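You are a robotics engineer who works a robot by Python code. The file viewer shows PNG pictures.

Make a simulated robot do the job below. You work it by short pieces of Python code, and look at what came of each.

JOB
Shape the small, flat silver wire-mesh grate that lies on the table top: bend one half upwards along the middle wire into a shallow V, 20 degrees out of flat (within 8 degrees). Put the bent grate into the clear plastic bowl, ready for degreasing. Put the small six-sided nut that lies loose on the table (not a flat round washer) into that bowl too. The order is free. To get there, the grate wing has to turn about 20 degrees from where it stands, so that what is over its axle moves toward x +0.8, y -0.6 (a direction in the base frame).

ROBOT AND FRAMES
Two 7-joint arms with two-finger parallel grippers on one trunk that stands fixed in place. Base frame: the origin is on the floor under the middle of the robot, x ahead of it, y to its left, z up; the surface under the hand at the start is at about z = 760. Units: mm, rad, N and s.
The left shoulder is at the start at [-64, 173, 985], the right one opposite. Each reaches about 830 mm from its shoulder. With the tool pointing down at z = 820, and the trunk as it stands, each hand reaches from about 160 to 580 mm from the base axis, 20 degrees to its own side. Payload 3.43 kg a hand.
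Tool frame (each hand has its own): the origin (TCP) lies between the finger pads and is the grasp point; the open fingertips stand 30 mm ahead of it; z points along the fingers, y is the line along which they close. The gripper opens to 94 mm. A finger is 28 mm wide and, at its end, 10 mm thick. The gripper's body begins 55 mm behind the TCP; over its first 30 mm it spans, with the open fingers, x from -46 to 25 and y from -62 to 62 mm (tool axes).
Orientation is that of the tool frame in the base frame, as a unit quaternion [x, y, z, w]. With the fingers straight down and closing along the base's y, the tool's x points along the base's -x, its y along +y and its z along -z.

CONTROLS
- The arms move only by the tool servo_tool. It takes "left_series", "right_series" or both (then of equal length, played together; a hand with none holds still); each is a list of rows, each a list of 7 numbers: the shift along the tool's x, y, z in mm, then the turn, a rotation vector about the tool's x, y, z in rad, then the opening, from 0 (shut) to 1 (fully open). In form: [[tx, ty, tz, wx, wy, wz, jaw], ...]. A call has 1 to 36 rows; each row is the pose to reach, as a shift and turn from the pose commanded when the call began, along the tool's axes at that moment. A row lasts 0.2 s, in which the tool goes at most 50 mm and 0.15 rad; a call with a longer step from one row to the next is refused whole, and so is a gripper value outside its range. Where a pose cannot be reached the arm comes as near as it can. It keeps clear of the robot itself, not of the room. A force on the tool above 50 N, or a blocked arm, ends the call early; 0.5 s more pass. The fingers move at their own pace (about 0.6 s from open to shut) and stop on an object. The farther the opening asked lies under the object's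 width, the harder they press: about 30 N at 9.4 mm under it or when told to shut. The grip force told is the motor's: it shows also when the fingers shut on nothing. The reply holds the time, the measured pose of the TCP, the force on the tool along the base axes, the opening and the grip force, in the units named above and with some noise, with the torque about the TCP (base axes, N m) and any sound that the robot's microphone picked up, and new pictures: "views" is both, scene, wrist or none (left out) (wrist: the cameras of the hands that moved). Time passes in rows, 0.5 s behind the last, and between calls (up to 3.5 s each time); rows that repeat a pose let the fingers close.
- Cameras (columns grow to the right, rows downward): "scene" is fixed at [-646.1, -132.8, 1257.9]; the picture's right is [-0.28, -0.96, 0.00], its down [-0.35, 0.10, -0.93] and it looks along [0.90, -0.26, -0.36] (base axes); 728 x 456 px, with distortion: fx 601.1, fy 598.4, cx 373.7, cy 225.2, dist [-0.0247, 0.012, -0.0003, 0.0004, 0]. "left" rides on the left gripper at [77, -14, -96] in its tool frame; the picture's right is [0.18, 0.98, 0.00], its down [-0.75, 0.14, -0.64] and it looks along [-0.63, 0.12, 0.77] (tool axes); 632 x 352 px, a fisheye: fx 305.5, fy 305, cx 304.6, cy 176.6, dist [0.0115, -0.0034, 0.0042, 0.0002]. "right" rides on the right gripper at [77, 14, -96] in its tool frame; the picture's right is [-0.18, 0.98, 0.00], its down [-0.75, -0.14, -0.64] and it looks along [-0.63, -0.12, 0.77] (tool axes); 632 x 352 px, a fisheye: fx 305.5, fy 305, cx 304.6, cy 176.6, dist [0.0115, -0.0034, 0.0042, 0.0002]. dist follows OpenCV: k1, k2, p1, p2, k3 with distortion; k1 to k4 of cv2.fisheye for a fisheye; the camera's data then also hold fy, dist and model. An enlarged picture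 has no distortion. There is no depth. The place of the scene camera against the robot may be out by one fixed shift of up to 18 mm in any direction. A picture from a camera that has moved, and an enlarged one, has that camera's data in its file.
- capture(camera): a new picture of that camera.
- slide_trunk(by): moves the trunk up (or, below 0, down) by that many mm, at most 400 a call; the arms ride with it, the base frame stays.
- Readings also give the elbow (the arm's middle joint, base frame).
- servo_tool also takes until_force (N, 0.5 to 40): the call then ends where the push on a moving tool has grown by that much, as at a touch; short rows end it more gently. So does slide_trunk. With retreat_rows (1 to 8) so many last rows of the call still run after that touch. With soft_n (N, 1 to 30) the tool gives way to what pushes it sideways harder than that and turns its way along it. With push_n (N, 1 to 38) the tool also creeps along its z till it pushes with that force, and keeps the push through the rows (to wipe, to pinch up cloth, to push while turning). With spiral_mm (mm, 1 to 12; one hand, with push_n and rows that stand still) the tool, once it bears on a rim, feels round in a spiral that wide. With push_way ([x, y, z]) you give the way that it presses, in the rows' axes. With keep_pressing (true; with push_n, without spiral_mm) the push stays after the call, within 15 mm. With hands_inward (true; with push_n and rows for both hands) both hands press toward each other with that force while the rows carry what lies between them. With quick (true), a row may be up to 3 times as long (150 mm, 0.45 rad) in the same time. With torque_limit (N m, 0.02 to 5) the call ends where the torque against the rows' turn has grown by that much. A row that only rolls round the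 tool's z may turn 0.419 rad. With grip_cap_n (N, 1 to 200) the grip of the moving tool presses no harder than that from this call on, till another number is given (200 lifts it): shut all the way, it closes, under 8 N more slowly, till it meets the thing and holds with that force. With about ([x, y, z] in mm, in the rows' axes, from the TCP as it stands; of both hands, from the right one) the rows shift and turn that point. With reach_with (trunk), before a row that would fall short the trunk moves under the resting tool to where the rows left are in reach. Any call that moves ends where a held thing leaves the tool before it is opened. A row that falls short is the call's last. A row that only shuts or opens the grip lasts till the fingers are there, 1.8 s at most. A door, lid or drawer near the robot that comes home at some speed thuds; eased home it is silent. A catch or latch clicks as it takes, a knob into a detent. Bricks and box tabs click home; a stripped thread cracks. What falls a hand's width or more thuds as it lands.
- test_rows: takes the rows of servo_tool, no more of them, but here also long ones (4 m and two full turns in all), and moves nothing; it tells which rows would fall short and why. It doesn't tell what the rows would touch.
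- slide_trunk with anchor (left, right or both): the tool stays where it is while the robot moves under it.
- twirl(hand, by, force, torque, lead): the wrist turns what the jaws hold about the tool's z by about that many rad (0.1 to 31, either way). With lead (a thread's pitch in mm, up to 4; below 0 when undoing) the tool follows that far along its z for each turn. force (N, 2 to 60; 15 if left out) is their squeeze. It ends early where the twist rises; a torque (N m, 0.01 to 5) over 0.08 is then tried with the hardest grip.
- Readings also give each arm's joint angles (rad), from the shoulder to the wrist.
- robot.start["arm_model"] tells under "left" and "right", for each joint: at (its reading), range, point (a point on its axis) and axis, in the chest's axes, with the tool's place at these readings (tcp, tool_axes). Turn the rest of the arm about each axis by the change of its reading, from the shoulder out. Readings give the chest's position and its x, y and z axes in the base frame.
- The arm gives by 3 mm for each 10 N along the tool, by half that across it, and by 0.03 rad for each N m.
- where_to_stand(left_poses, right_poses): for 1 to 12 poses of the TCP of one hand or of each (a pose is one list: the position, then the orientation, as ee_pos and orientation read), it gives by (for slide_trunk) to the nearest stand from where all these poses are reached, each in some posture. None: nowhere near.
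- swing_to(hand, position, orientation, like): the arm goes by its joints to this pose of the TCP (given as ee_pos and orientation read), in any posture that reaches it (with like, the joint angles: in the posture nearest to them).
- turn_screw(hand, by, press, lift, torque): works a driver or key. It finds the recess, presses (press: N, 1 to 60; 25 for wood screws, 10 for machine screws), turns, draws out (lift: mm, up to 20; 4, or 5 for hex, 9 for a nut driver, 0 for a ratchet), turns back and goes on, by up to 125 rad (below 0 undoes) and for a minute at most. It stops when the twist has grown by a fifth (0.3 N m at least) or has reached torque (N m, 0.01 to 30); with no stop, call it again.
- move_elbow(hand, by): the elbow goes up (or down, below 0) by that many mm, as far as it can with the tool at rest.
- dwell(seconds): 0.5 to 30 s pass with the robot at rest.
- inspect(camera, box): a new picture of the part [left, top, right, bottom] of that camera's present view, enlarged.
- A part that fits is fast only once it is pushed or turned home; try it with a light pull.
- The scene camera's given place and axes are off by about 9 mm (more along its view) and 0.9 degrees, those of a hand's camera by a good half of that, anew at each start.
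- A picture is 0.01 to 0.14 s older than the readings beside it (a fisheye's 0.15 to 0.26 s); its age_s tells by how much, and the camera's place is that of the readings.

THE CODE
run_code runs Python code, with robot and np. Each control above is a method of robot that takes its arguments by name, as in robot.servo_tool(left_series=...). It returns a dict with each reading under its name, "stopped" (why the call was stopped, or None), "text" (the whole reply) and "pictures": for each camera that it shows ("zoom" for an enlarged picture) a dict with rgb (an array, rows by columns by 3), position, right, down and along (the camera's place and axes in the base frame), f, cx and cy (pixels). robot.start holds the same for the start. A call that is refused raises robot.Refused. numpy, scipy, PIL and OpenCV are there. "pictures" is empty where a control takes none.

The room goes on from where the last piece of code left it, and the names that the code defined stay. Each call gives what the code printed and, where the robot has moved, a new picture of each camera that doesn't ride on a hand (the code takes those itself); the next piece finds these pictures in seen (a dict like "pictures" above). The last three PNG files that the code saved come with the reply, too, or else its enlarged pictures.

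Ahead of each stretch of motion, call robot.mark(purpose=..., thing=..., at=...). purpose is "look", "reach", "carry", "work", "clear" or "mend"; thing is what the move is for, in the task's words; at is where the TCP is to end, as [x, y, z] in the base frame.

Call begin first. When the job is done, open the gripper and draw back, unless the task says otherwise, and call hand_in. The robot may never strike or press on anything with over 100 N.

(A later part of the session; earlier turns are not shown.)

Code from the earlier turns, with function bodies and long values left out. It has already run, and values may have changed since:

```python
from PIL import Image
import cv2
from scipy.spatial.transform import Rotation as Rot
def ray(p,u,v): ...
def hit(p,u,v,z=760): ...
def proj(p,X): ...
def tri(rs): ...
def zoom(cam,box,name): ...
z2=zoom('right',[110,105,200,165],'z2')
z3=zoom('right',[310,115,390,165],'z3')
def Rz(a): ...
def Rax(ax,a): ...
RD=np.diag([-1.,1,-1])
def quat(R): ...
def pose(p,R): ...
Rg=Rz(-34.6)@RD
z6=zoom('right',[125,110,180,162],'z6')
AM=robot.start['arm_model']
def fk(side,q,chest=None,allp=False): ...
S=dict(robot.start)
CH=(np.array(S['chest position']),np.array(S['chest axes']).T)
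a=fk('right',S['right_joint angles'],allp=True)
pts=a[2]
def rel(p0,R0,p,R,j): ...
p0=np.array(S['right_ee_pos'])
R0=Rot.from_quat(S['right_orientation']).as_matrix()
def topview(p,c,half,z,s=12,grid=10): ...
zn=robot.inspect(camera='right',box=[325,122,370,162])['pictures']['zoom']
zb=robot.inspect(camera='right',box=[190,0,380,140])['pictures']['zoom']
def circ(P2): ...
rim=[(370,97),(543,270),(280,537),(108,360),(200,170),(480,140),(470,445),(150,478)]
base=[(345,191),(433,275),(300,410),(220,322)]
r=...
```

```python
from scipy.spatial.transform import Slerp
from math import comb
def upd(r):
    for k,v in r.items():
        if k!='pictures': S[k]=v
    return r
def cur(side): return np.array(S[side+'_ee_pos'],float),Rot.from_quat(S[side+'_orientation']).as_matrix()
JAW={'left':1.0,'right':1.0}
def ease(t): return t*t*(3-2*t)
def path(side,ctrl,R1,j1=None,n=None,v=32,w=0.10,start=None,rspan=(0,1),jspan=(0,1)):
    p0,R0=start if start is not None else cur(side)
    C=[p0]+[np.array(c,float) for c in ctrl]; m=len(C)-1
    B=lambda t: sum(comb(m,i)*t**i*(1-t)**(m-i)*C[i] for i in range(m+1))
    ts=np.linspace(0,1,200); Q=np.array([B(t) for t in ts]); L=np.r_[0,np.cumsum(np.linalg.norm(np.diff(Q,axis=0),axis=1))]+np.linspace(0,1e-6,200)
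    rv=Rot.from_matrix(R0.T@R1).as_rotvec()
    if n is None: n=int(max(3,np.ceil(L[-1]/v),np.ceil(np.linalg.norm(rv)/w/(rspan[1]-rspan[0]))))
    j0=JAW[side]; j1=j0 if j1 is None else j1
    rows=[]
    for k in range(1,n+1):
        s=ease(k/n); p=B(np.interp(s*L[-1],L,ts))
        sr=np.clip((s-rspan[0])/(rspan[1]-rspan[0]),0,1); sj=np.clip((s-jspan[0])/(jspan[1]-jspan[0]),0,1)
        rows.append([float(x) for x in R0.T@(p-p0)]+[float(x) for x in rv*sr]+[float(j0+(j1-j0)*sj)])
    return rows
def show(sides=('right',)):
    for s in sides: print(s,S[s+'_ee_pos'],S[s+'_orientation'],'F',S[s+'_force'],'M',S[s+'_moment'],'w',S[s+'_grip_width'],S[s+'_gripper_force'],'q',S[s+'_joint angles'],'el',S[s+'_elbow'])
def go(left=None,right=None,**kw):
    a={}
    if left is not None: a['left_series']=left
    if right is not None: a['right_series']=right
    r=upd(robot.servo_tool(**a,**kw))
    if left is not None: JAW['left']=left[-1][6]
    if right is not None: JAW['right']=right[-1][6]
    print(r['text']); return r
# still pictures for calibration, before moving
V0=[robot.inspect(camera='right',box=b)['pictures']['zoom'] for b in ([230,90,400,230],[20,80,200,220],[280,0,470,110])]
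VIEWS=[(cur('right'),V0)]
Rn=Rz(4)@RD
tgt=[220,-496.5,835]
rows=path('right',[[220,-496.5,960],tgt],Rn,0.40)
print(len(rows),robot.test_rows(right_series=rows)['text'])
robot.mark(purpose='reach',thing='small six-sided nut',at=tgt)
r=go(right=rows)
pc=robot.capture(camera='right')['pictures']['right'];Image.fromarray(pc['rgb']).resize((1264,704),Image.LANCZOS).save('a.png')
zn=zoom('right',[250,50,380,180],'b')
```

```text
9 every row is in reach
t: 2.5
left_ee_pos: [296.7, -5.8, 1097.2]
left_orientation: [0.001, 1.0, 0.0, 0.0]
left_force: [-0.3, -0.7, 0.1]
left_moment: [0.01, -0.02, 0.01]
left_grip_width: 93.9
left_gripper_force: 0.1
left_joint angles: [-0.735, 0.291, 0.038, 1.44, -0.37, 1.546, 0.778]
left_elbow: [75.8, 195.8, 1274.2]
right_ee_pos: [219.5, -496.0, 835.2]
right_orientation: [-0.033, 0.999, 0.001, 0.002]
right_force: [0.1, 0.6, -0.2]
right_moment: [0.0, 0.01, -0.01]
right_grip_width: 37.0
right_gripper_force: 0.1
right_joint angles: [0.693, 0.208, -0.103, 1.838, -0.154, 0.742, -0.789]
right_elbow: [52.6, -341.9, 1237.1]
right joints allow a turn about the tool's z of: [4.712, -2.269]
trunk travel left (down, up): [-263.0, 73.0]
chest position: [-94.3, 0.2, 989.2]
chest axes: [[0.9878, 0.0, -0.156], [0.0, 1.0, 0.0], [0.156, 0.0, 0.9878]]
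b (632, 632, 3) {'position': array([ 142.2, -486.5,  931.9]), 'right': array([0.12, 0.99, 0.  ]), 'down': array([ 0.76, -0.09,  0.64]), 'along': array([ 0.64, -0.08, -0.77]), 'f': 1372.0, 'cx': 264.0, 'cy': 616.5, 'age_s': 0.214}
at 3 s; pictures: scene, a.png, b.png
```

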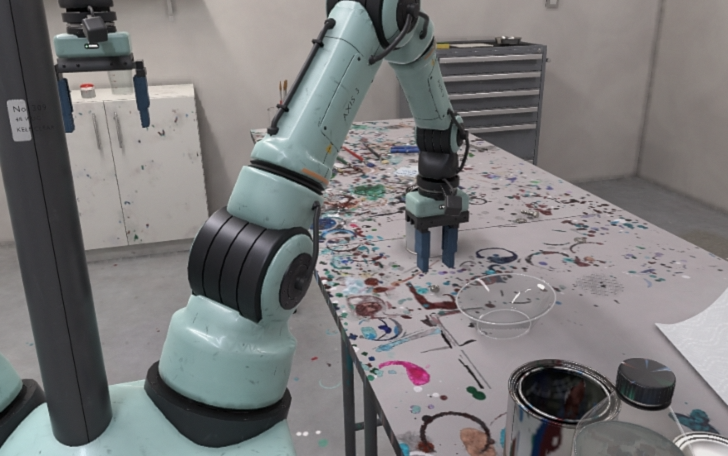

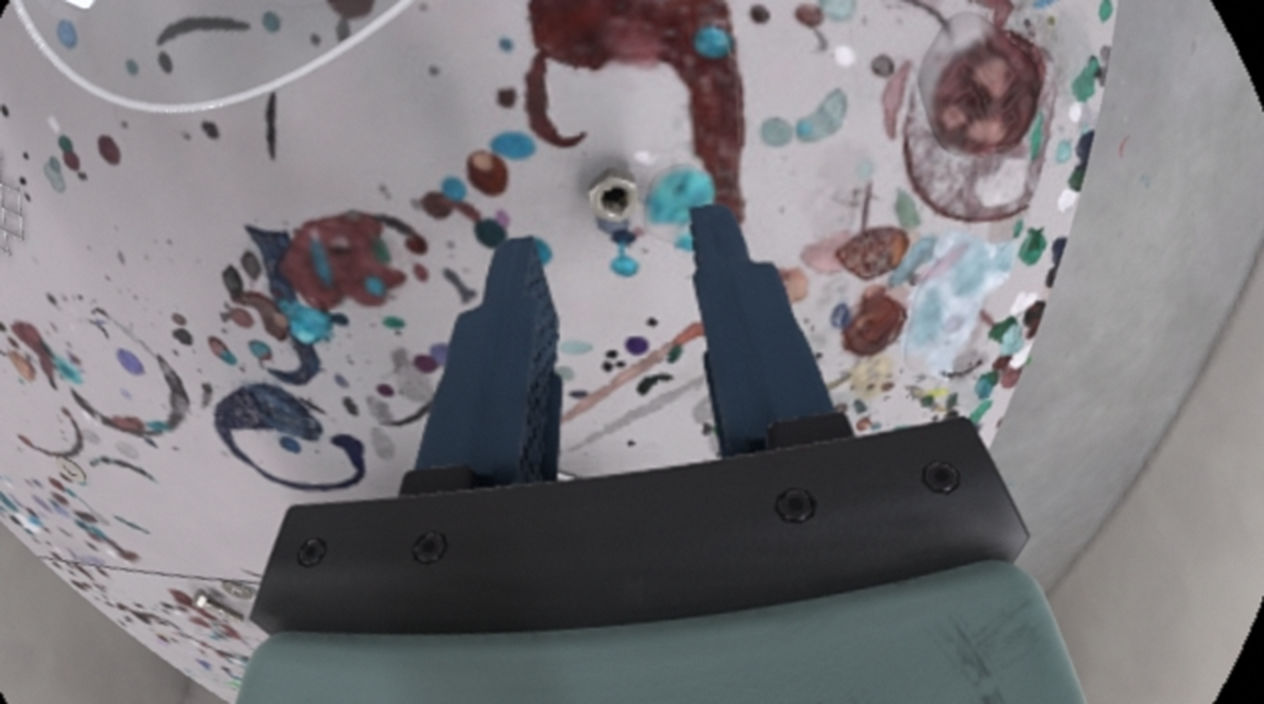

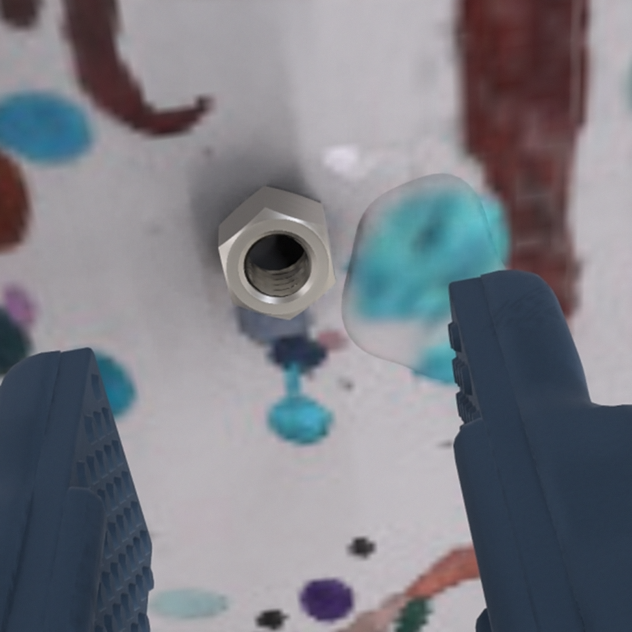

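```python
from scipy.optimize import least_squares
V1=[robot.inspect(camera='right',box=b)['pictures']['zoom'] for b in ([200,0,420,200],[20,10,240,240],[370,0,570,200])]
VIEWS.append((cur('right'),V1))
print(tri([ray(z3,286,350),ray(zn,277,266)]), hit(zn,277,266,768))
def matches(pa,pb,c,half,s=3,z=760):
    A=topview(pa,c,half,z,s,0);B=topview(pb,c,half,z,s,0)
    sift=cv2.SIFT_create(contrastThreshold=0.02)
    ka,da=sift.detectAndCompute(cv2.cvtColor(A,cv2.COLOR_RGB2GRAY),None);kb,db=sift.detectAndCompute(cv2.cvtColor(B,cv2.COLOR_RGB2GRAY),None)
    if da is None or db is None or len(ka)<3 or len(kb)<3: return []
    out=[];n=A.shape[0]
    for m,m2 in cv2.BFMatcher().knnMatch(da,db,k=2):
        a=np.array(ka[m.queryIdx].pt);b=np.array(kb[m.trainIdx].pt)
        if m.distance<0.65*m2.distance and np.linalg.norm(a-b)<15*s:
            W=lambda q:[c[0]+(q[0]-n/2)/s,c[1]-(q[1]-n/2)/s,z]
            out.append((np.array(W(a)),np.array(W(b))))
    return out
M01=[]
for pa in V0:
    for pb in V1: M01+=matches(pa,pb,(220,-540),230)
D=np.array([b-a for a,b in M01]);print(len(M01),np.median(D,0),D.std(0))
for a,b in M01[::max(1,len(M01)//25)]: print(a[:2],(b-a)[:2])
# finger corners in the nominal tool frame
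CN={'right':(np.array([77.,14,-96]),None),'left':(np.array([77.,-14,-96]),None)}
def toolcam(p,side):
    p0,R0=cur(side);q=dict(p);q['position']=R0.T@(p['position']-p0)
    for k in('right','down','along'):q[k]=R0.T@p[k]
    return q
tn=toolcam(zn,'right');print({k:np.round(tn[k],4).tolist() for k in('position','right','down','along')})
t5=dict(tn,f=1220.5,cx=798.4,cy=276.3)
for q,u,v in [(tn,91,348),(tn,449,284),(tn,152,545),(t5,423,79),(t5,497,247)]: print(hit(q,u,v,30))
```

```text
(array([ 225.56, -495.29,  759.21]), [np.float64(0.8344310066640059), np.float64(0.8344310066639735)]) [ 220.93 -494.12  768.  ]
638 [1.59 2.33 0.  ] [1.03 1.39 0.  ]
[ 159.49 -484.61] [2.5  2.21]
[ 180.66 -428.29] [2.42 1.29]
[ 200.97 -532.76] [1.78 2.94]
[ 214.96 -561.04] [1.57 3.22]
[ 234.11 -493.01] [1.3  2.39]
[ 253.93 -435.41] [1.23 1.51]
[ 285.96 -505.24] [0.6  2.54]
[ 298.39 -505.12] [0.45 2.54]
[ 322.78 -501.73] [0.02 2.51]
[ 216.85 -569.76] [1.18 3.19]
[ 236.1  -564.87] [1.21 3.31]
[ 261.28 -583.51] [0.83 3.36]
[ 277.31 -587.7 ] [0.41 3.39]
[ 295.46 -637.78] [0.47 3.58]
[ 313.16 -608.29] [0.22 3.26]
[ 341.09 -698.03] [0.25 3.75]
[ 201.63 -440.61] [1.94 1.49]
[ 168.28 -446.35] [2.6  1.63]
[ 181.26 -523.75] [2.  3.1]
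[ 204.46 -445.86] [2.13 1.67]
[ 221.39 -476.  ] [1.59 2.14]
[ 155.2  -330.13] [ 3.42 -1.21]
[ 163.97 -434.83] [2.56 1.48]
[ 173.96 -357.71] [2.66 0.01]
[ 186.06 -338.71] [ 2.64 -0.74]
[ 204.46 -445.86] [2.12 1.68]
{'position': [76.1108, 14.7615, -96.9828], 'right': [-0.1848, 0.9828, 0.0015], 'down': [-0.7544, -0.1409, -0.6411], 'along': [-0.6299, -0.1197, 0.7674]}
[ 10.83 -15.96  30.  ]
[11.18 21.23 30.  ]
[-15.15 -15.77  30.  ]
[ 10.32 -43.46  30.  ]
[-15.76 -43.5   30.  ]
at 3 s; pictures: 062_zoom.png, 063_zoom.png, 064_zoom.png
```

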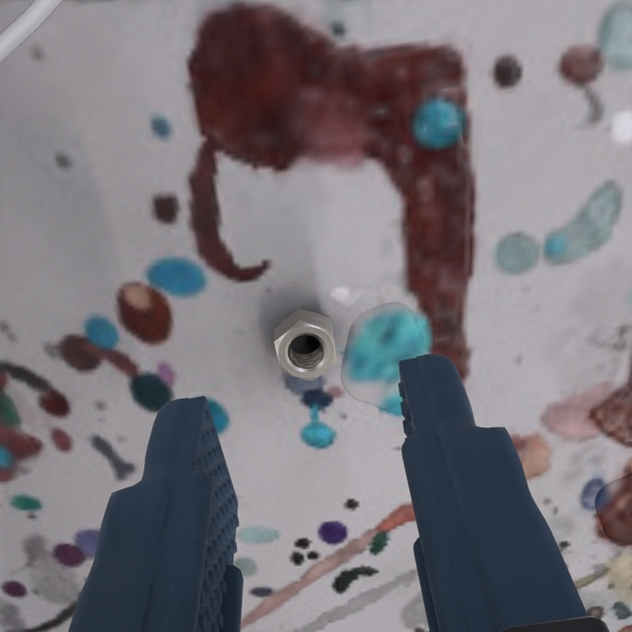

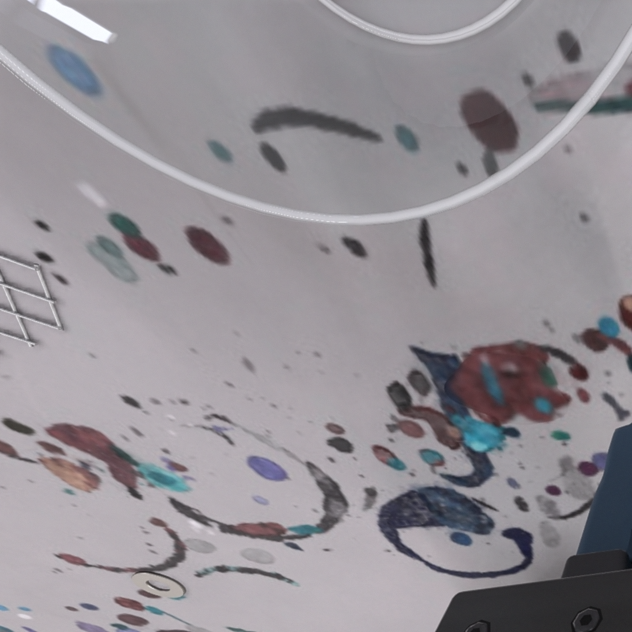

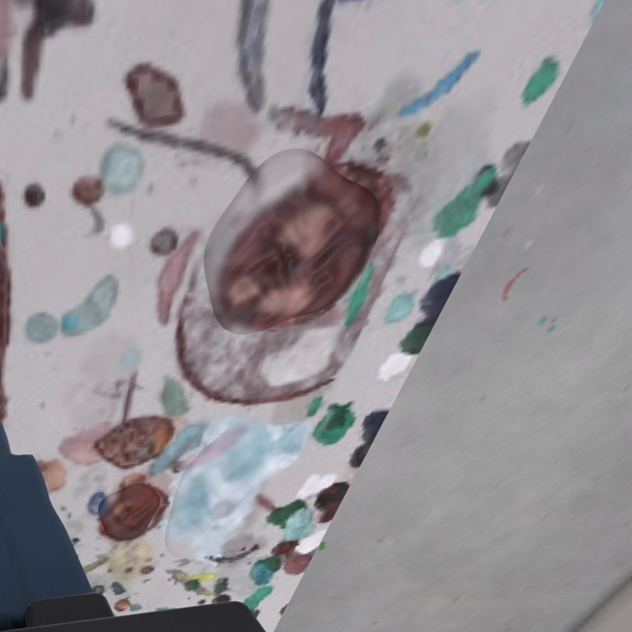

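```python
def corr(p,x):
    A=np.stack([p['right'],p['down'],p['along']],1); u,_,vt=np.linalg.svd(A);A=u@vt
    A2=A@Rot.from_rotvec(x[3:6]).as_matrix()
    return dict(p,position=np.array(p['position'])+A@x[:3],right=A2[:,0],down=A2[:,1],along=A2[:,2])
def camdirs(p,W):
    A=np.stack([p['right'],p['down'],p['along']],1); return (np.array(W)-p['position'])@A
def hitd(p,d,z):
    A=np.stack([p['right'],p['down'],p['along']],1); D=d@A.T; return p['position']+D*((z-p['position'][2])/D[:,2])[:,None]
PAIRS=[(V0[0],camdirs(V0[0],[a for a,b in M01]),V1[0],camdirs(V1[0],[b for a,b in M01]))]
FC=[(tn,91,348,1,-18.5),(tn,449,284,1,18.5),(tn,152,545,-1,-18.5),(t5,423,79,1,-47),(t5,497,247,-1,-47)]
def res(x,zt=None):
    o=[]
    for pa,da,pb,db in PAIRS: o+=list((hitd(corr(pa,x),da,x[6])-hitd(corr(pb,x),db,x[6]))[:,:2].ravel()/0.5)
    for q,u,v,sx,y in FC: o+=list((hit(corr(q,x),u,v,30)[:2]-[sx*x[7],y])/0.3)
    o+=list(x[:3]/4)+list(x[3:6]/0.01)
    if zt is not None:o+=[(x[6]-zt)/0.3]*10
    return np.array(o)
sol=least_squares(res,[0,0,0,0,0,0,760,13],loss='soft_l1');XC=sol.x
print(XC[:3],np.degrees(XC[3:6]),XC[6:],np.median(abs(sol.fun))*0.5,sol.fun[-16:])
print('nut',tri([ray(corr(z3,XC),286,350),ray(corr(zn,XC),277,266)]),hit(corr(zn,XC),277,266,XC[6]+7))
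print('grate',[hit(corr(z2,XC),u,v,XC[6]+1.8) for u,v in[(329,343),(162,291),(484,397)]])
print('base',circ([hit(corr(zb,XC),u,v,XC[6]+2) for u,v in base]))
```

```text
[-4.54 -0.49 -3.17] [0.13 0.4  0.71] [756.46  13.18] 0.06554618098800802 [ 0.3  -1.66 -0.02  0.77  0.33 -1.46 -0.31  1.   -0.36  0.42 -1.14 -0.12
 -0.79  0.22  0.69  1.24]
nut (array([ 219.35, -496.68,  766.86]), [np.float64(0.04467664022678986), np.float64(0.04467664022681913)]) [ 220.96 -496.76  763.46]
grate [array([ 151.42, -779.03,  758.26]), array([ 128.75, -812.52,  758.26]), array([ 175.24, -747.23,  758.26])]
base (array([  83.65, -555.88]), np.float64(44.518797021199674), np.float64(0.0855871756202409))
at 3 s; pictures: none, as the robot has not moved
```

```python
tgt=[219.8,-496.7,790]
robot.mark(purpose='reach',thing='small six-sided nut',at=tgt)
rows=path('right',[tgt],Rn,0.28,n=5)
rows+= [rows[-1][:6]+[0.0]]
r=go(right=rows,grip_cap_n=15)
zn2=zoom('right',[250,70,380,200],'b')
```

```text
t: 5.2
left_ee_pos: [296.6, -5.4, 1097.2]
left_orientation: [0.001, 1.0, 0.0, 0.0]
left_force: [-0.2, -0.1, 0.3]
left_moment: [0.02, 0.04, -0.01]
left_grip_width: 93.9
left_gripper_force: 0.1
left_joint angles: [-0.735, 0.291, 0.038, 1.44, -0.37, 1.546, 0.778]
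left_elbow: [75.8, 195.8, 1274.2]
right_ee_pos: [220.5, -495.3, 793.0]
right_orientation: [-0.038, 0.999, 0.001, 0.001]
right_force: [0.7, 2.6, 3.9]
right_moment: [0.14, -0.02, -0.01]
right_grip_width: 13.6
right_gripper_force: 14.8
right_joint angles: [0.703, 0.304, -0.108, 1.85, -0.155, 0.632, -0.798]
right_elbow: [70.2, -356.2, 1215.0]
right joints allow a turn about the tool's z of: [4.712, -2.967]
trunk travel left (down, up): [-263.0, 73.0]
chest position: [-94.3, 0.5, 989.2]
chest axes: [[0.9878, -0.0001, -0.1559], [0.0, 1.0, -0.0003], [0.1559, 0.0003, 0.9878]]
b (632, 632, 3) {'position': array([ 144.5, -485.6,  888. ]), 'right': array([0.11, 0.99, 0.  ]), 'down': array([ 0.76, -0.08,  0.64]), 'along': array([ 0.64, -0.07, -0.76]), 'f': 1403.4, 'cx': 263.8, 'cy': 521.8, 'age_s': 0.196}
at 5 s; pictures: scene, b.png
```

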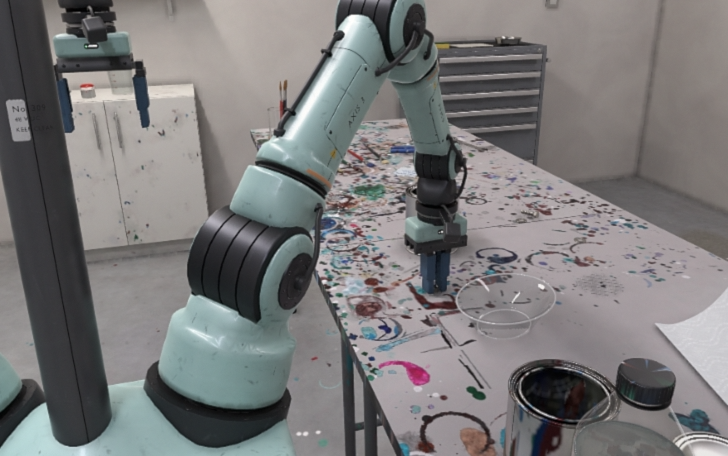

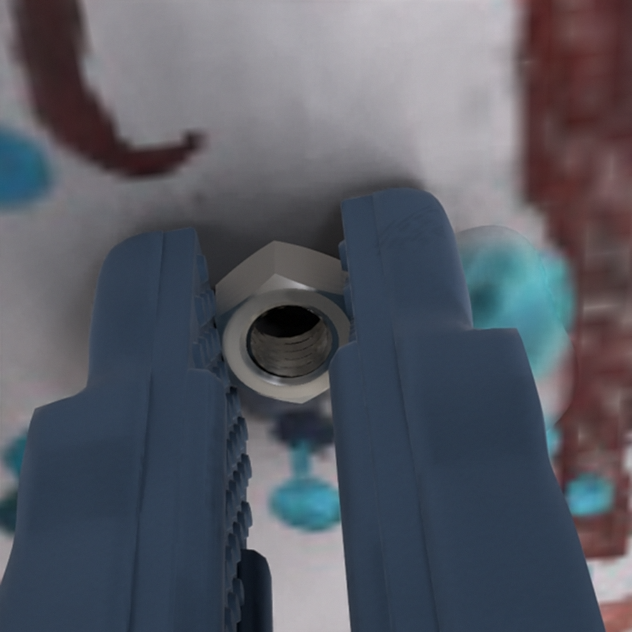

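```python
V2=[robot.inspect(camera='right',box=b)['pictures']['zoom'] for b in ([200,0,420,130],[20,0,240,240],[370,0,570,200])]
print([v['position'] for v in V0+V1+V2])
M12=[]
for pa in V1:
    for pb in V2: M12+=matches(pa,pb,(220,-520),170,s=4)
print(len(M12))
PAIRS=PAIRS[:1]+[(V1[0],camdirs(V1[0],[a for a,b in M12]),V2[0],camdirs(V2[0],[b for a,b in M12]))]
sol=least_squares(res,XC,loss='soft_l1');X2=sol.x
print(X2[:3],np.degrees(X2[3:6]),X2[6:],np.median(abs(sol.fun))*0.5)
r=robot.capture(camera='scene');print(r['text'])
rimA=[(370,97),(543,270),(280,537),(108,360),(150,478)]
rimB=[(100,134),(340,219),(560,134)]
for z in [805,810,815,820]:
    print(z,circ([hit(corr(zb,XC),u,v,z) for u,v in rimA]),circ([hit(corr(zb,XC),u,v,z) for u,v in rimA]+[hit(corr(V1[1],XC),u,v,z) for u,v in rimB]))
zs=zoom('scene',[445,265,570,345],'a')
```

```text
[array([ -22.5, -511.7, 1121. ]), array([ -22.5, -511.7, 1121. ]), array([ -22.5, -511.7, 1121. ]), array([ 142.2, -486.5,  931.9]), array([ 142.2, -486.5,  931.9]), array([ 142.2, -486.5,  931.9]), array([ 144.5, -485.6,  888. ]), array([ 144.5, -485.6,  888. ]), array([ 144.5, -485.6,  888. ])]
620
[  40.52   38.13 -257.76] [ 1.07 -1.6   2.48] [977.92  34.68] 0.3082511999643316
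taken
805 (array([  85.45, -556.06]), np.float64(82.29879955382889), np.float64(2.7880690554715652)) (array([  81.06, -560.59]), np.float64(81.20401200381608), np.float64(5.073525846444418))
810 (array([  83.71, -555.43]), np.float64(81.00524951417677), np.float64(2.7442469480191503)) (array([  80.24, -559.04]), np.float64(80.10495833615718), np.float64(4.268875679833451))
815 (array([  81.96, -554.79]), np.float64(79.71169947452235), np.float64(2.700424840566712)) (array([  79.43, -557.51]), np.float64(79.03533858134332), np.float64(3.5332906854939283))
820 (array([  80.21, -554.16]), np.float64(78.41814943487073), np.float64(2.6566027331142594)) (array([  78.66, -556.  ]), np.float64(77.99581451443936), np.float64(2.9020443758464105))
a (453, 728, 3) {'position': array([-646.1, -132.8, 1257.9]), 'right': array([-0.28, -0.96,  0.  ]), 'down': array([-0.35,  0.1 , -0.93]), 'along': array([ 0.9 , -0.26, -0.36]), 'f': 3377.1, 'cx': -389.6, 'cy': -225.0, 'age_s': 0.099}
at 5 s; pictures: a.png
```

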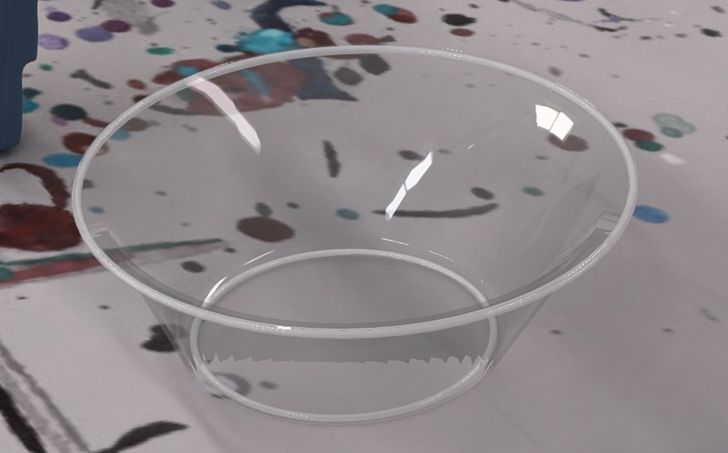

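```python
def shift(p,d):
    R=Rot.from_rotvec(d[3:6]).as_matrix()
    return dict(p,position=p['position']+d[:3],right=R@p['right'],down=R@p['down'],along=R@p['along'])
def angres(pa,da,pb,db,z):
    W=hitd(pa,da,z); c=camdirs(pb,W); c/=np.linalg.norm(c,axis=1)[:,None]; d=db/np.linalg.norm(db,axis=1)[:,None]
    return (c-d).ravel()
def res2(x):
    o=[];dv=x[8:].reshape(-1,6)
    for i,(pa,da,pb,db) in enumerate(PAIRS): o+=list(angres(shift(corr(pa,x),dv[i]),da,shift(corr(pb,x),dv[i+1]),db,x[6])/0.001)
    for q,u,v,sx,y in FC: o+=list((hit(corr(q,x),u,v,30)[:2]-[sx*x[7],y])/0.5)
    o+=list(x[:3]/4)+list(x[3:6]/0.01)+list((dv/[.7,.7,.7,.002,.002,.002]).ravel())
    return np.array(o)
def myloss(z):
    rho=np.empty((3,len(z)));t=1+z;rho[0]=np.log(t);rho[1]=1/t;rho[2]=-1/t**2
    n=10+6+6*(len(PAIRS)+1);rho[0,-n:]=z[-n:];rho[1,-n:]=1;rho[2,-n:]=0
    return rho
sol=least_squares(res2,np.r_[XC,np.zeros(18)],loss=myloss,x_scale='jac');X2=sol.x
print(X2[:3],np.degrees(X2[3:6]),X2[6:8],X2[8:].reshape(-1,6)*[1,1,1,57,57,57],np.median(abs(sol.fun)))
A=topview(corr(zb,X2),(82,-556),100,815,s=3.5,grid=20);B=topview(corr(V1[1],X2),(82,-556),100,815,s=3.5,grid=20)
Image.fromarray(np.hstack([A,B])).save('a.png')
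rimS=[(76,195),(633,190),(370,50),(330,331),(150,288),(560,277),(170,90),(560,88)]
baseS=[(195,335),(493,332),(350,251),(340,419)]
print('scene base',circ([hit(zs,u,v,762) for u,v in baseS]))
for z in [805,810,815,820]: print(z,circ([hit(zs,u,v,z) for u,v in rimS]))
```

```text
[-4.63 -0.73 -3.28] [0.07 0.49 0.48] [756.16  13.23] [[ 0.21  0.27  0.19  0.   -0.01  0.01]
 [ 0.42  0.51 -0.04  0.07 -0.04  0.04]
 [-0.63 -0.79 -0.15 -0.04  0.05 -0.03]] 0.2035047132622203
scene base (array([ 100.71, -564.89]), np.float64(45.00716798574106), np.float64(2.4362499490414007))
805 (array([ 110.76, -569.58]), np.float64(82.20549769378874), np.float64(7.976211189843248))
810 (array([ 102.4 , -564.76]), np.float64(81.29795190339651), np.float64(7.888154100090079))
815 (array([  94.05, -559.94]), np.float64(80.39040611300457), np.float64(7.800097010336885))
820 (array([  85.69, -555.11]), np.float64(79.4828603226093), np.float64(7.712039920583681))
at 5 s; pictures: a.png
```

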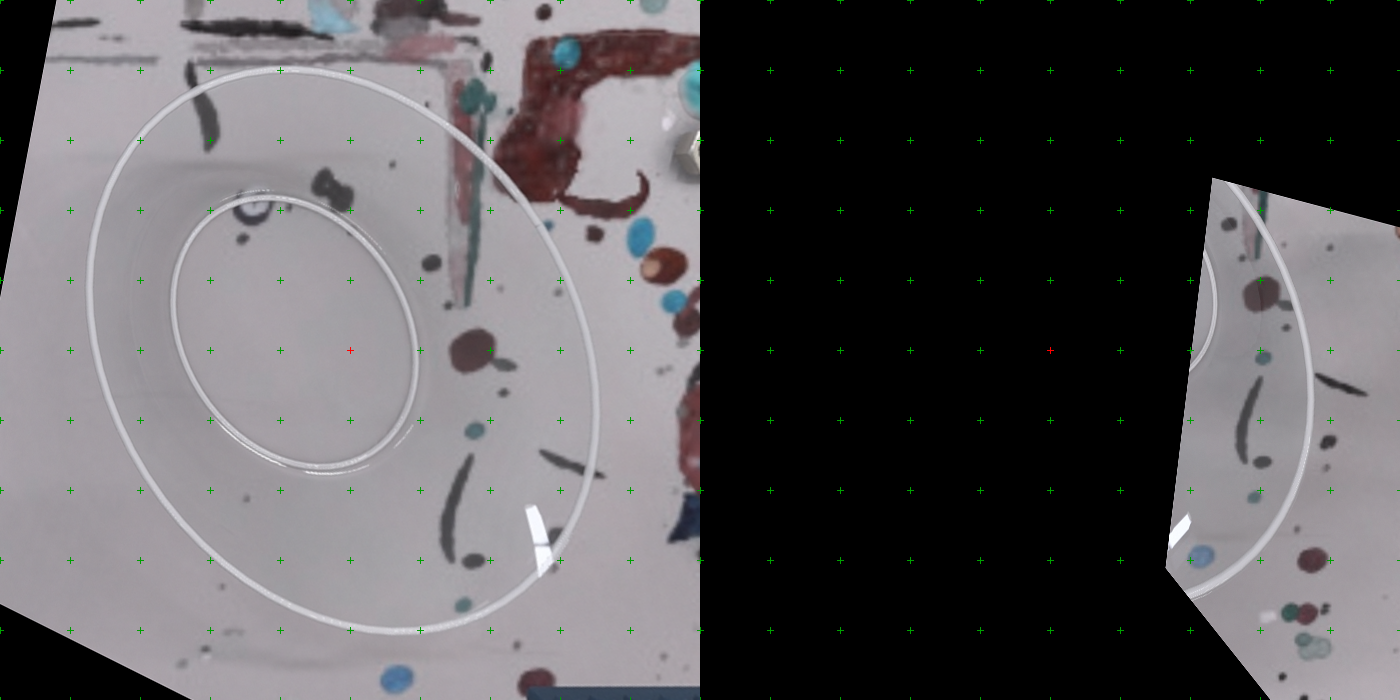

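```python
XC=X2[:8].copy()
a,b=corr(zn,XC),corr(zn2,XC)
print('nut top',tri([ray(corr(z3,XC),286,350),ray(a,277,266),ray(b,290,343)]))
print('near corner bottom',hit(a,267,187,757.2),hit(b,275,241,757.2),'top',hit(a,266,207,764.5),hit(b,275,277,764.5))
def ell(p,pts,z):
    W=np.array([hit(p,u,v,z)[:2] for u,v in pts],np.float32);return cv2.fitEllipse(W)
def tv2px(p,c,half,z,s,pts): return proj(p,[[c[0]+u/s-half,c[1]-v/s+half,z] for u,v in pts])
pb_=corr(zb,XC)
rp=tv2px(pb_,(82,-556),100,815,3.5,[(285,69),(90,285),(400,631),(597,412),(140,138),(210,558),(490,160),(540,572)])
bp=tv2px(pb_,(82,-556),100,815,3.5,[(262,196),(174,300),(322,467),(415,360),(350,235),(230,432)])
print(ell(pb_,rp,806),ell(pb_,bp,758.5))
```

```text
nut top (array([ 219.51, -495.74,  767.23]), [np.float64(0.6405144651875652), np.float64(0.9554736697581218), np.float64(1.5889986079083585)])
near corner bottom [ 212.47 -496.97  757.2 ] [ 214.   -495.06  757.2 ] top [ 212.07 -497.16  764.5 ] [ 214.09 -495.2   764.5 ]
((83.07557678222656, -557.5101928710938), (138.68397521972656, 174.9327392578125), 31.543354034423828) ((82.5435562133789, -557.8224487304688), (74.74726104736328, 97.2740707397461), 31.65822982788086)
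at 5 s; pictures: none, as the robot has not moved
```

```python
def go(left=None,right=None,**kw):
    a={}
    if left is not None: a['left_series']=left
    if right is not None: a['right_series']=right
    r=upd(robot.servo_tool(**a,**kw))
    if left is not None: JAW['left']=left[-1][6]
    if right is not None: JAW['right']=right[-1][6]
    print('t',r['t'],'stopped',r['stopped'],[l for l in r['text'].split('\n') if not l.startswith(('left_','right_','t:','trunk','chest'))])
    show([s for s,x in(('left',left),('right',right)) if x is not None]); return r
tgt=[93.5,-575,796]
rows=path('right',[[220,-496,915],[93.5,-575,915],tgt],Rg,0.0,n=12,rspan=(0.12,0.85))
print(robot.test_rows(right_series=rows)['text'])
robot.mark(purpose='carry',thing='small six-sided nut',at=tgt)
r=go(right=rows)
zn3=zoom('right',[200,30,430,230],'b')
zs=zoom('scene',[445,265,570,345],'a')
```

```text
every row is in reach
t 8.0 stopped None ["right joints allow a turn about the tool's z of: [4.538, -3.316]"]
right [93.5, -574.6, 794.0] [0.298, 0.954, -0.003, 0.001] F [-0.2, -0.3, 5.5] M [0.03, -0.04, 0.05] w 13.6 14.8 q [0.935, 0.286, -0.281, 1.845, 0.155, 0.639, -0.717] el [37.3, -374.7, 1217.3]
b (632, 632, 3) {'position': array([  40.6, -518.8,  891.2]), 'right': array([ 0.71,  0.7 , -0.01]), 'down': array([ 0.54, -0.54,  0.65]), 'along': array([ 0.45, -0.46, -0.76]), 'f': 735.2, 'cx': 284.3, 'cy': 450.5, 'age_s': 0.218}
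a (453, 728, 3) {'position': array([-646.1, -132.8, 1257.9]), 'right': array([-0.28, -0.96,  0.  ]), 'down': array([-0.35,  0.1 , -0.93]), 'along': array([ 0.9 , -0.26, -0.36]), 'f': 3377.1, 'cx': -389.6, 'cy': -225.0, 'age_s': 0.087}
at 8 s; pictures: scene, b.png, a.png
```

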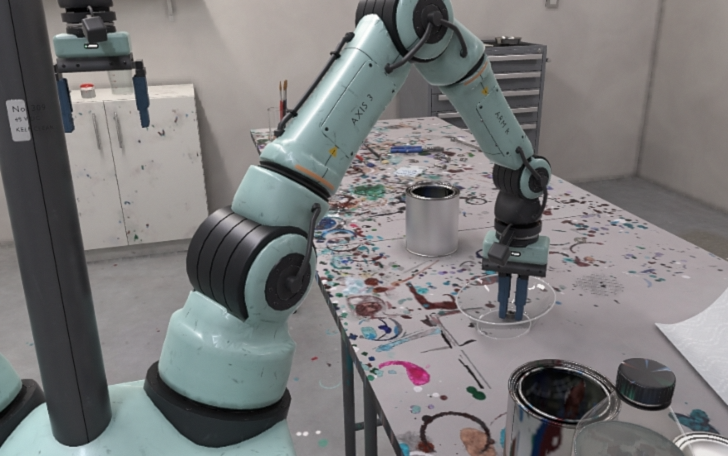

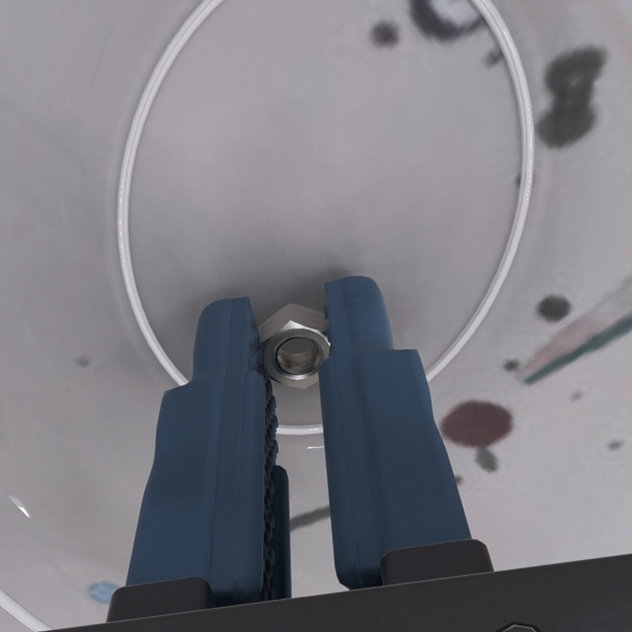

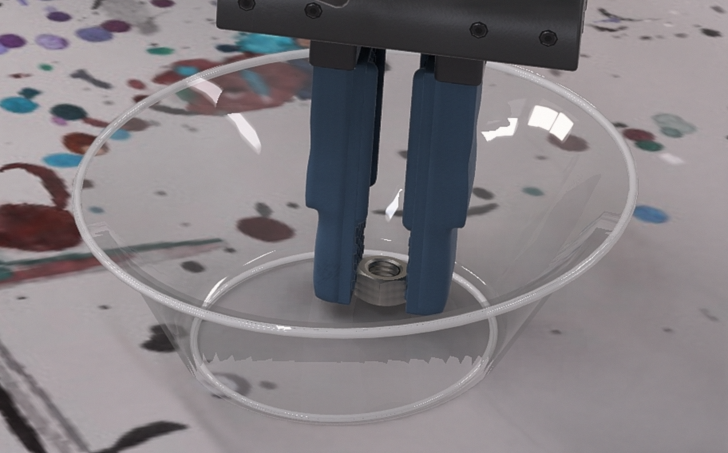

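```python
def res2(x):
    o=[];dv=x[9:].reshape(-1,6)
    for i,(pa,da,pb,db) in enumerate(PAIRS): o+=list(angres(shift(corr(pa,x),dv[i]),da,shift(corr(pb,x),dv[i+1]),db,x[6])/0.001)
    for q,u,v,sx,y in FC: o+=list((hit(corr(q,x),u,v,30)[:2]-[sx*x[7],y+np.sign(y)*x[8]])/0.3)
    o+=list(x[:3]/4)+list(x[3:6]/0.01)+list((dv/[.7,.7,.7,.002,.002,.002]).ravel())+[(x[6]-761.5)/0.7,(x[7]-14)/0.3]
    return np.array(o)
def myloss(z):
    rho=np.empty((3,len(z)));t=1+z;rho[0]=np.log(t);rho[1]=1/t;rho[2]=-1/t**2
    n=12+6+6*(len(PAIRS)+1);rho[0,-n:]=z[-n:];rho[1,-n:]=1;rho[2,-n:]=0
    return rho
t3=toolcam(zn3,'right');print({k:np.round(t3[k],4).tolist() for k in('position','right','down','along')})
al=np.array([-0.6306,-0.1178,0.7671]);al/=np.linalg.norm(al);rt=np.cross(al,[0,0,1]);rt/=np.linalg.norm(rt);dn=np.cross(al,rt)
TC={'right':dict(position=np.array([76.7,14.3,-96.2]),right=rt,down=dn,along=al)}
TC['left']=dict(position=np.array([76.7,-14.3,-96.2]),right=rt*[-1,1,1],down=dn*[1,-1,1],along=al*[1,-1,1])
print(TC)
FC=[(dict(q,**TC['right']),)+tuple(a) for q,*a in FC]
sol=least_squares(res2,np.r_[XC[:8],0.5,np.zeros(18)],loss=myloss,x_scale='jac');X2=sol.x
print(X2[:3],np.degrees(X2[3:6]),X2[6:9],sol.fun[-36:-26])
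XC=X2[:9].copy();ZT=XC[6]
print('grate',[hit(corr(z2,XC),u,v,ZT+1.8) for u,v in[(329,343),(162,291),(484,397)]])
pb_=corr(zb,XC);print(ell(pb_,rp,811),ell(pb_,bp,ZT+2.3))
```

```text
{'position': [74.8954, 15.2682, -97.5574], 'right': [-0.1831, 0.983, 0.0035], 'down': [-0.7541, -0.1382, -0.6421], 'along': [-0.6307, -0.1203, 0.7667]}
{'right': {'position': array([ 76.7,  14.3, -96.2]), 'right': array([-0.18,  0.98,  0.  ]), 'down': array([-0.75, -0.14, -0.64]), 'along': array([-0.63, -0.12,  0.77])}, 'left': {'position': array([ 76.7, -14.3, -96.2]), 'right': array([0.18, 0.98, 0.  ]), 'down': array([-0.75,  0.14, -0.64]), 'along': array([-0.63,  0.12,  0.77])}}
[-4.23  0.73 -8.12] [0.07 0.42 0.58] [761.22  13.68   0.93] [ 0.09  0.04  0.18  0.04  0.76  0.51 -0.84 -0.07 -0.26 -0.44]
grate [array([ 150.19, -778.64,  763.02]), array([ 127.58, -812.23,  763.02]), array([ 173.95, -746.76,  763.02])]
((80.97016143798828, -556.8843383789062), (138.5274200439453, 174.72499084472656), 31.416053771972656) ((80.4478530883789, -557.19384765625), (74.66954803466797, 97.16834259033203), 31.531591415405273)
at 8 s; pictures: none, as the robot has not moved
```

```python
G=np.array([150.5,-779.2,ZT]);yawg=-35.2;lean=13
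def pickpose(G,yaw,lean,off=2.5):
    Rb=Rz(yaw)@RD;R=Rax(Rb[:,1],-lean)@Rb
    return G+off*Rb[:,0]-30*R[:,2]-13.8*R[:,0],R
pg,Rp=pickpose(G,yawg,lean)
pre=pg-22*Rp[:,2]
JAW['right']=0.25
rows=path('right',[[93.5,-575,890],[95,-585,915],pg-95*Rp[:,2],pre],Rp,1.0,n=12,rspan=(0.18,0.8),jspan=(0.3,0.85))
def absrows(side,rows):
    p0,R0=cur(side);return [(p0+R0@np.array(r[:3]),R0@Rot.from_rotvec(r[3:6]).as_matrix(),r[6]) for r in rows]
for p,R,j in absrows('right',rows): print(p,round(j,2),round(np.linalg.norm(p-205*R[:,2]-pts[1])))
print(robot.test_rows(right_series=rows)['text'])
robot.mark(purpose='clear',thing='small six-sided nut',at=[93.5,-575,795])
r=go(right=[[0,0,-1.5,0,0,0,0.25]])
robot.mark(purpose='reach',thing='wire-mesh grate',at=[float(x) for x in pre])
r=go(right=rows)
zg=zoom('right',[170,50,450,220],'b')
zs=zoom('scene',[445,230,660,345],'a')
```

```text
[  93.5  -574.64  800.03] 0.25 431
[  93.57 -575.09  816.68] 0.25 432
[  94.14 -577.97  841.65] 0.25 438
[  96.97 -591.05  869.8 ] 0.25 451
[ 103.96 -621.62  885.79] 0.35 478
[ 112.78 -658.36  886.97] 0.52 508
[ 121.93 -694.46  880.02] 0.69 536
[ 130.75 -726.96  867.96] 0.85 560
[ 138.66 -753.17  852.39] 0.99 582
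[ 144.92 -770.36  835.23] 1.0 598
[ 148.71 -777.55  820.77] 1.0 605
[ 149.89 -778.77  814.99] 1.0 606
every row is in reach
t 8.6 stopped None ["right joints allow a turn about the tool's z of: [4.538, -3.316]"]
right [93.5, -575.5, 794.7] [0.298, 0.954, -0.004, 0.001] F [0.3, 0.3, 0.3] M [0.02, -0.03, 0.03] w 23.8 0.5 q [0.935, 0.288, -0.279, 1.847, 0.157, 0.639, -0.719] el [39.7, -374.8, 1215.7]
t 11.6 stopped None ["right joints allow a turn about the tool's z of: [3.84, -2.269]"]
right [149.9, -779.7, 815.2] [0.302, 0.947, -0.035, 0.107] F [-0.4, 0.2, -0.4] M [0.0, 0.04, -0.05] w 93.1 0.0 q [1.171, 0.82, -0.246, 0.681, 0.419, 1.117, -0.806] el [42.2, -468.9, 1069.5]
b (632, 632, 3) {'position': array([  80.9, -713.5,  891.9]), 'right': array([0.72, 0.7 , 0.04]), 'down': array([ 0.4 , -0.46,  0.79]), 'along': array([ 0.57, -0.55, -0.61]), 'f': 602.4, 'cx': 301.5, 'cy': 413.3, 'age_s': 0.22}
a (453, 728, 3) {'position': array([-646.1, -132.8, 1257.9]), 'right': array([-0.28, -0.96,  0.  ]), 'down': array([-0.35,  0.1 , -0.93]), 'along': array([ 0.9 , -0.26, -0.36]), 'f': 2020.6, 'cx': -239.8, 'cy': 15.0, 'age_s': 0.089}
at 12 s; pictures: scene, b.png, a.png
```

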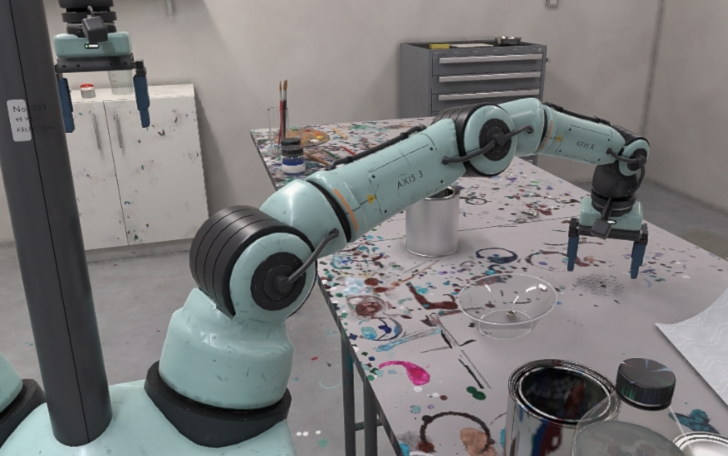

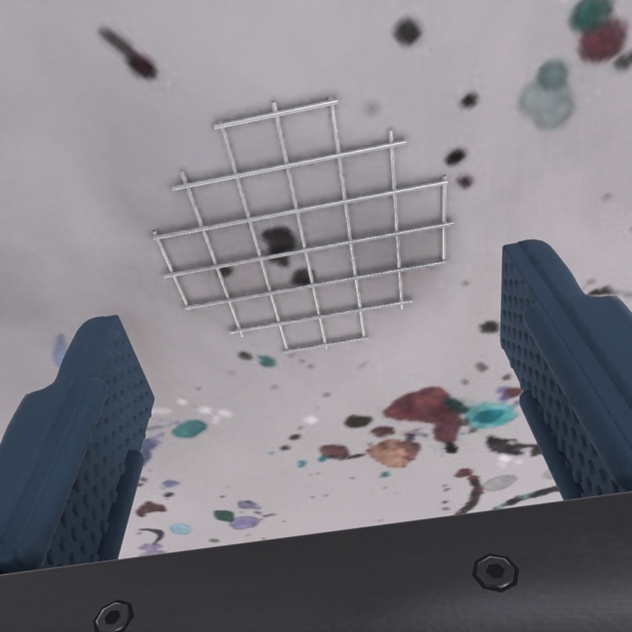

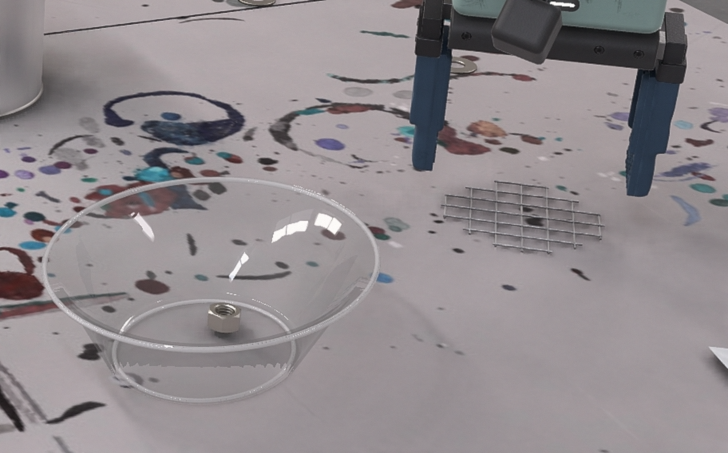

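```python
PIT=12.7
obs={(3,-1):(222,125),(3,0):(276,114),(3,1):(333,102),(2,-2):(188,186),(2,2):(392,144),(2,0):(288,166),(1,-3):(159,237),(1,3):(444,182),(1,0):(298,210),(0,-3):(174,274),(0,3):(444,224),(0,0):(306,250),(-1,-3):(188,308),(-1,3):(444,261),(-1,0):(313,285),(-2,-2):(239,332),(-2,2):(402,303),(-2,0):(320,317),(-3,-1):(287,351),(-3,1):(364,338)}
# grate frame like the tool's: x toward the wing, y along the middle wire, z DOWN (away from the top side); origin on the middle wire
def gfit(cam,obs,p0,R0):
    Pm=np.array([[i*PIT,j*PIT,0] for i,j in obs]);U=np.array(list(obs.values()),float)
    f=lambda x:(proj(cam,p0+x[:3]+Pm@(R0@Rot.from_rotvec(x[3:]).as_matrix()).T)-U).ravel()
    s=least_squares(f,np.zeros(6));return p0+s.x[:3],R0@Rot.from_rotvec(s.x[3:]).as_matrix(),s.fun.std()
cg=corr(zg,XC)
gp,gR,e=gfit(cg,obs,G,Rg);print(gp,gR,e,np.degrees(np.arctan2(-gR[0,1],gR[1,1])))
print('flat',[hit(cg,u,v,ZT+1.8) for u,v in[(306,250),(164,276),(454,222)]])
tg=corr(dict(zg,**TC['right']),XC)
print('corners',[hit(tg,u,v,30) for u,v in[(118,315),(154,398),(503,246),(501,341)]])
tp,tR,e=gfit(tg,obs,np.array([10,0,50.]),np.eye(3));print('in tool',tp,np.degrees(Rot.from_matrix(tR).as_rotvec()))
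p0,R0=cur('right');print('by tcp',p0+R0@tp)
za=zoom('right',[345,105,425,185],'a');zb2=zoom('right',[195,125,275,205],'b')
```

```text
[ 152.47 -781.65  759.77] [[-0.81  0.58  0.  ]
 [ 0.58  0.81 -0.02]
 [-0.01 -0.01 -1.  ]] 0.5846056523047961 -35.627613430369266
flat [array([ 150.67, -779.98,  763.02]), array([ 127.4 , -812.73,  763.02]), array([ 173.39, -747.5 ,  763.02])]
corners [array([ 13.59, -47.42,  30.  ]), array([-13.54, -47.62,  30.  ]), array([13.7, 47.7, 30. ]), array([-13.18,  47.82,  30.  ])]
in tool [10.55  0.54 54.33] [ 0.57 11.98  0.14]
by tcp [ 151.68 -780.42  759.88]
a (632, 632, 3) {'position': array([  80.9, -713.5,  891.9]), 'right': array([0.72, 0.7 , 0.04]), 'down': array([ 0.4 , -0.46,  0.79]), 'along': array([ 0.57, -0.55, -0.61]), 'f': 2179.7, 'cx': -290.4, 'cy': 558.8, 'age_s': 0.22}
b (632, 632, 3) {'position': array([  80.9, -713.5,  891.9]), 'right': array([0.72, 0.7 , 0.04]), 'down': array([ 0.4 , -0.46,  0.79]), 'along': array([ 0.57, -0.55, -0.61]), 'f': 2252.6, 'cx': 851.2, 'cy': 406.9, 'age_s': 0.22}
at 12 s; pictures: a.png, b.png
```

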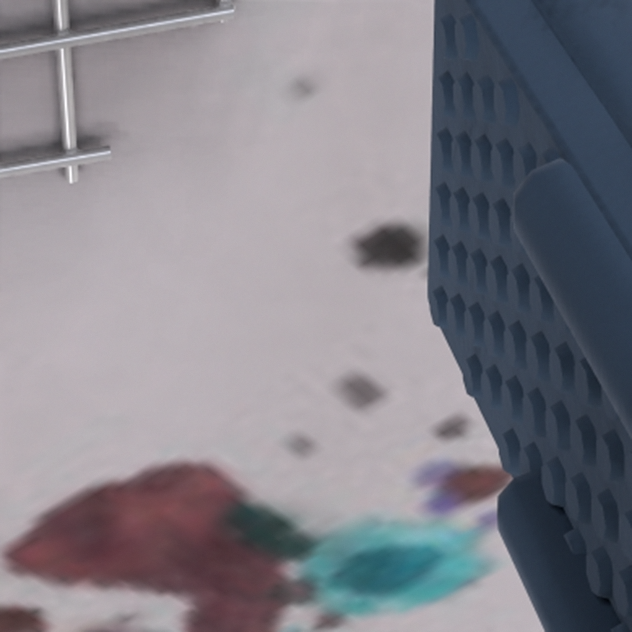

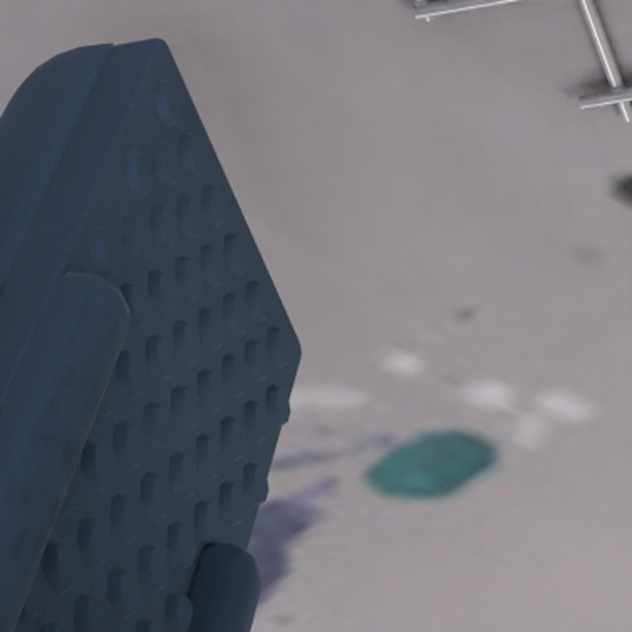

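```python
PIT=12.5
tp,tR,e=gfit(tg,obs,np.array([10,0,50.]),np.eye(3))
p0,R0=cur('right');Gw=p0+R0@tp;print(Gw)
G=np.array([Gw[0],Gw[1],ZT])
pg,Rp=pickpose(G,-35.4,11.5,off=3.2)
rows=path('right',[pg+[0,0,4]],Rp,0.97,n=4)
for dz in (2,0,-2,-4): rows.append(rel(p0,R0,pg+[0,0,dz],Rp,0.97))
robot.mark(purpose='reach',thing='wire-mesh grate',at=[float(x) for x in pg])
print(pg)
r=go(right=rows,until_force=2.5)
zg2=zoom('right',[170,50,450,220],'b')
zs=zoom('scene',[550,250,660,310],'a')
```

```text
[ 150.43 -779.32  762.04]
[ 153.97 -781.84  793.37]
t 14.0 stopped stopped in row 8 (right hand): the force on the tool changed by as much as was asked; the commanded pose now lies on the row's line, as far along as the tool got ["right joints allow a turn about the tool's z of: [3.84, -2.269]", "stopped in row 8 (right hand): the force on the tool changed by as much as was asked; the commanded pose now lies on the row's line, as far along as the tool got"]
right [153.7, -781.8, 793.4] [0.302, 0.948, -0.031, 0.097] F [0.4, 0.2, 0.1] M [0.02, 0.02, -0.01] w 93.1 0.1 q [1.168, 0.89, -0.25, 0.613, 0.41, 1.127, -0.785] el [46.1, -470.3, 1049.3]
b (632, 632, 3) {'position': array([  85. , -714.8,  871. ]), 'right': array([0.71, 0.7 , 0.04]), 'down': array([ 0.41, -0.47,  0.78]), 'along': array([ 0.56, -0.54, -0.62]), 'f': 602.4, 'cx': 301.5, 'cy': 413.3, 'age_s': 0.216}
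a (453, 728, 3) {'position': array([-646.1, -132.8, 1257.9]), 'right': array([-0.28, -0.96,  0.  ]), 'down': array([-0.35,  0.1 , -0.93]), 'along': array([ 0.9 , -0.26, -0.36]), 'f': 3939.8, 'cx': -1157.8, 'cy': -136.0, 'age_s': 0.086}
at 14 s; pictures: scene, b.png, a.png
```

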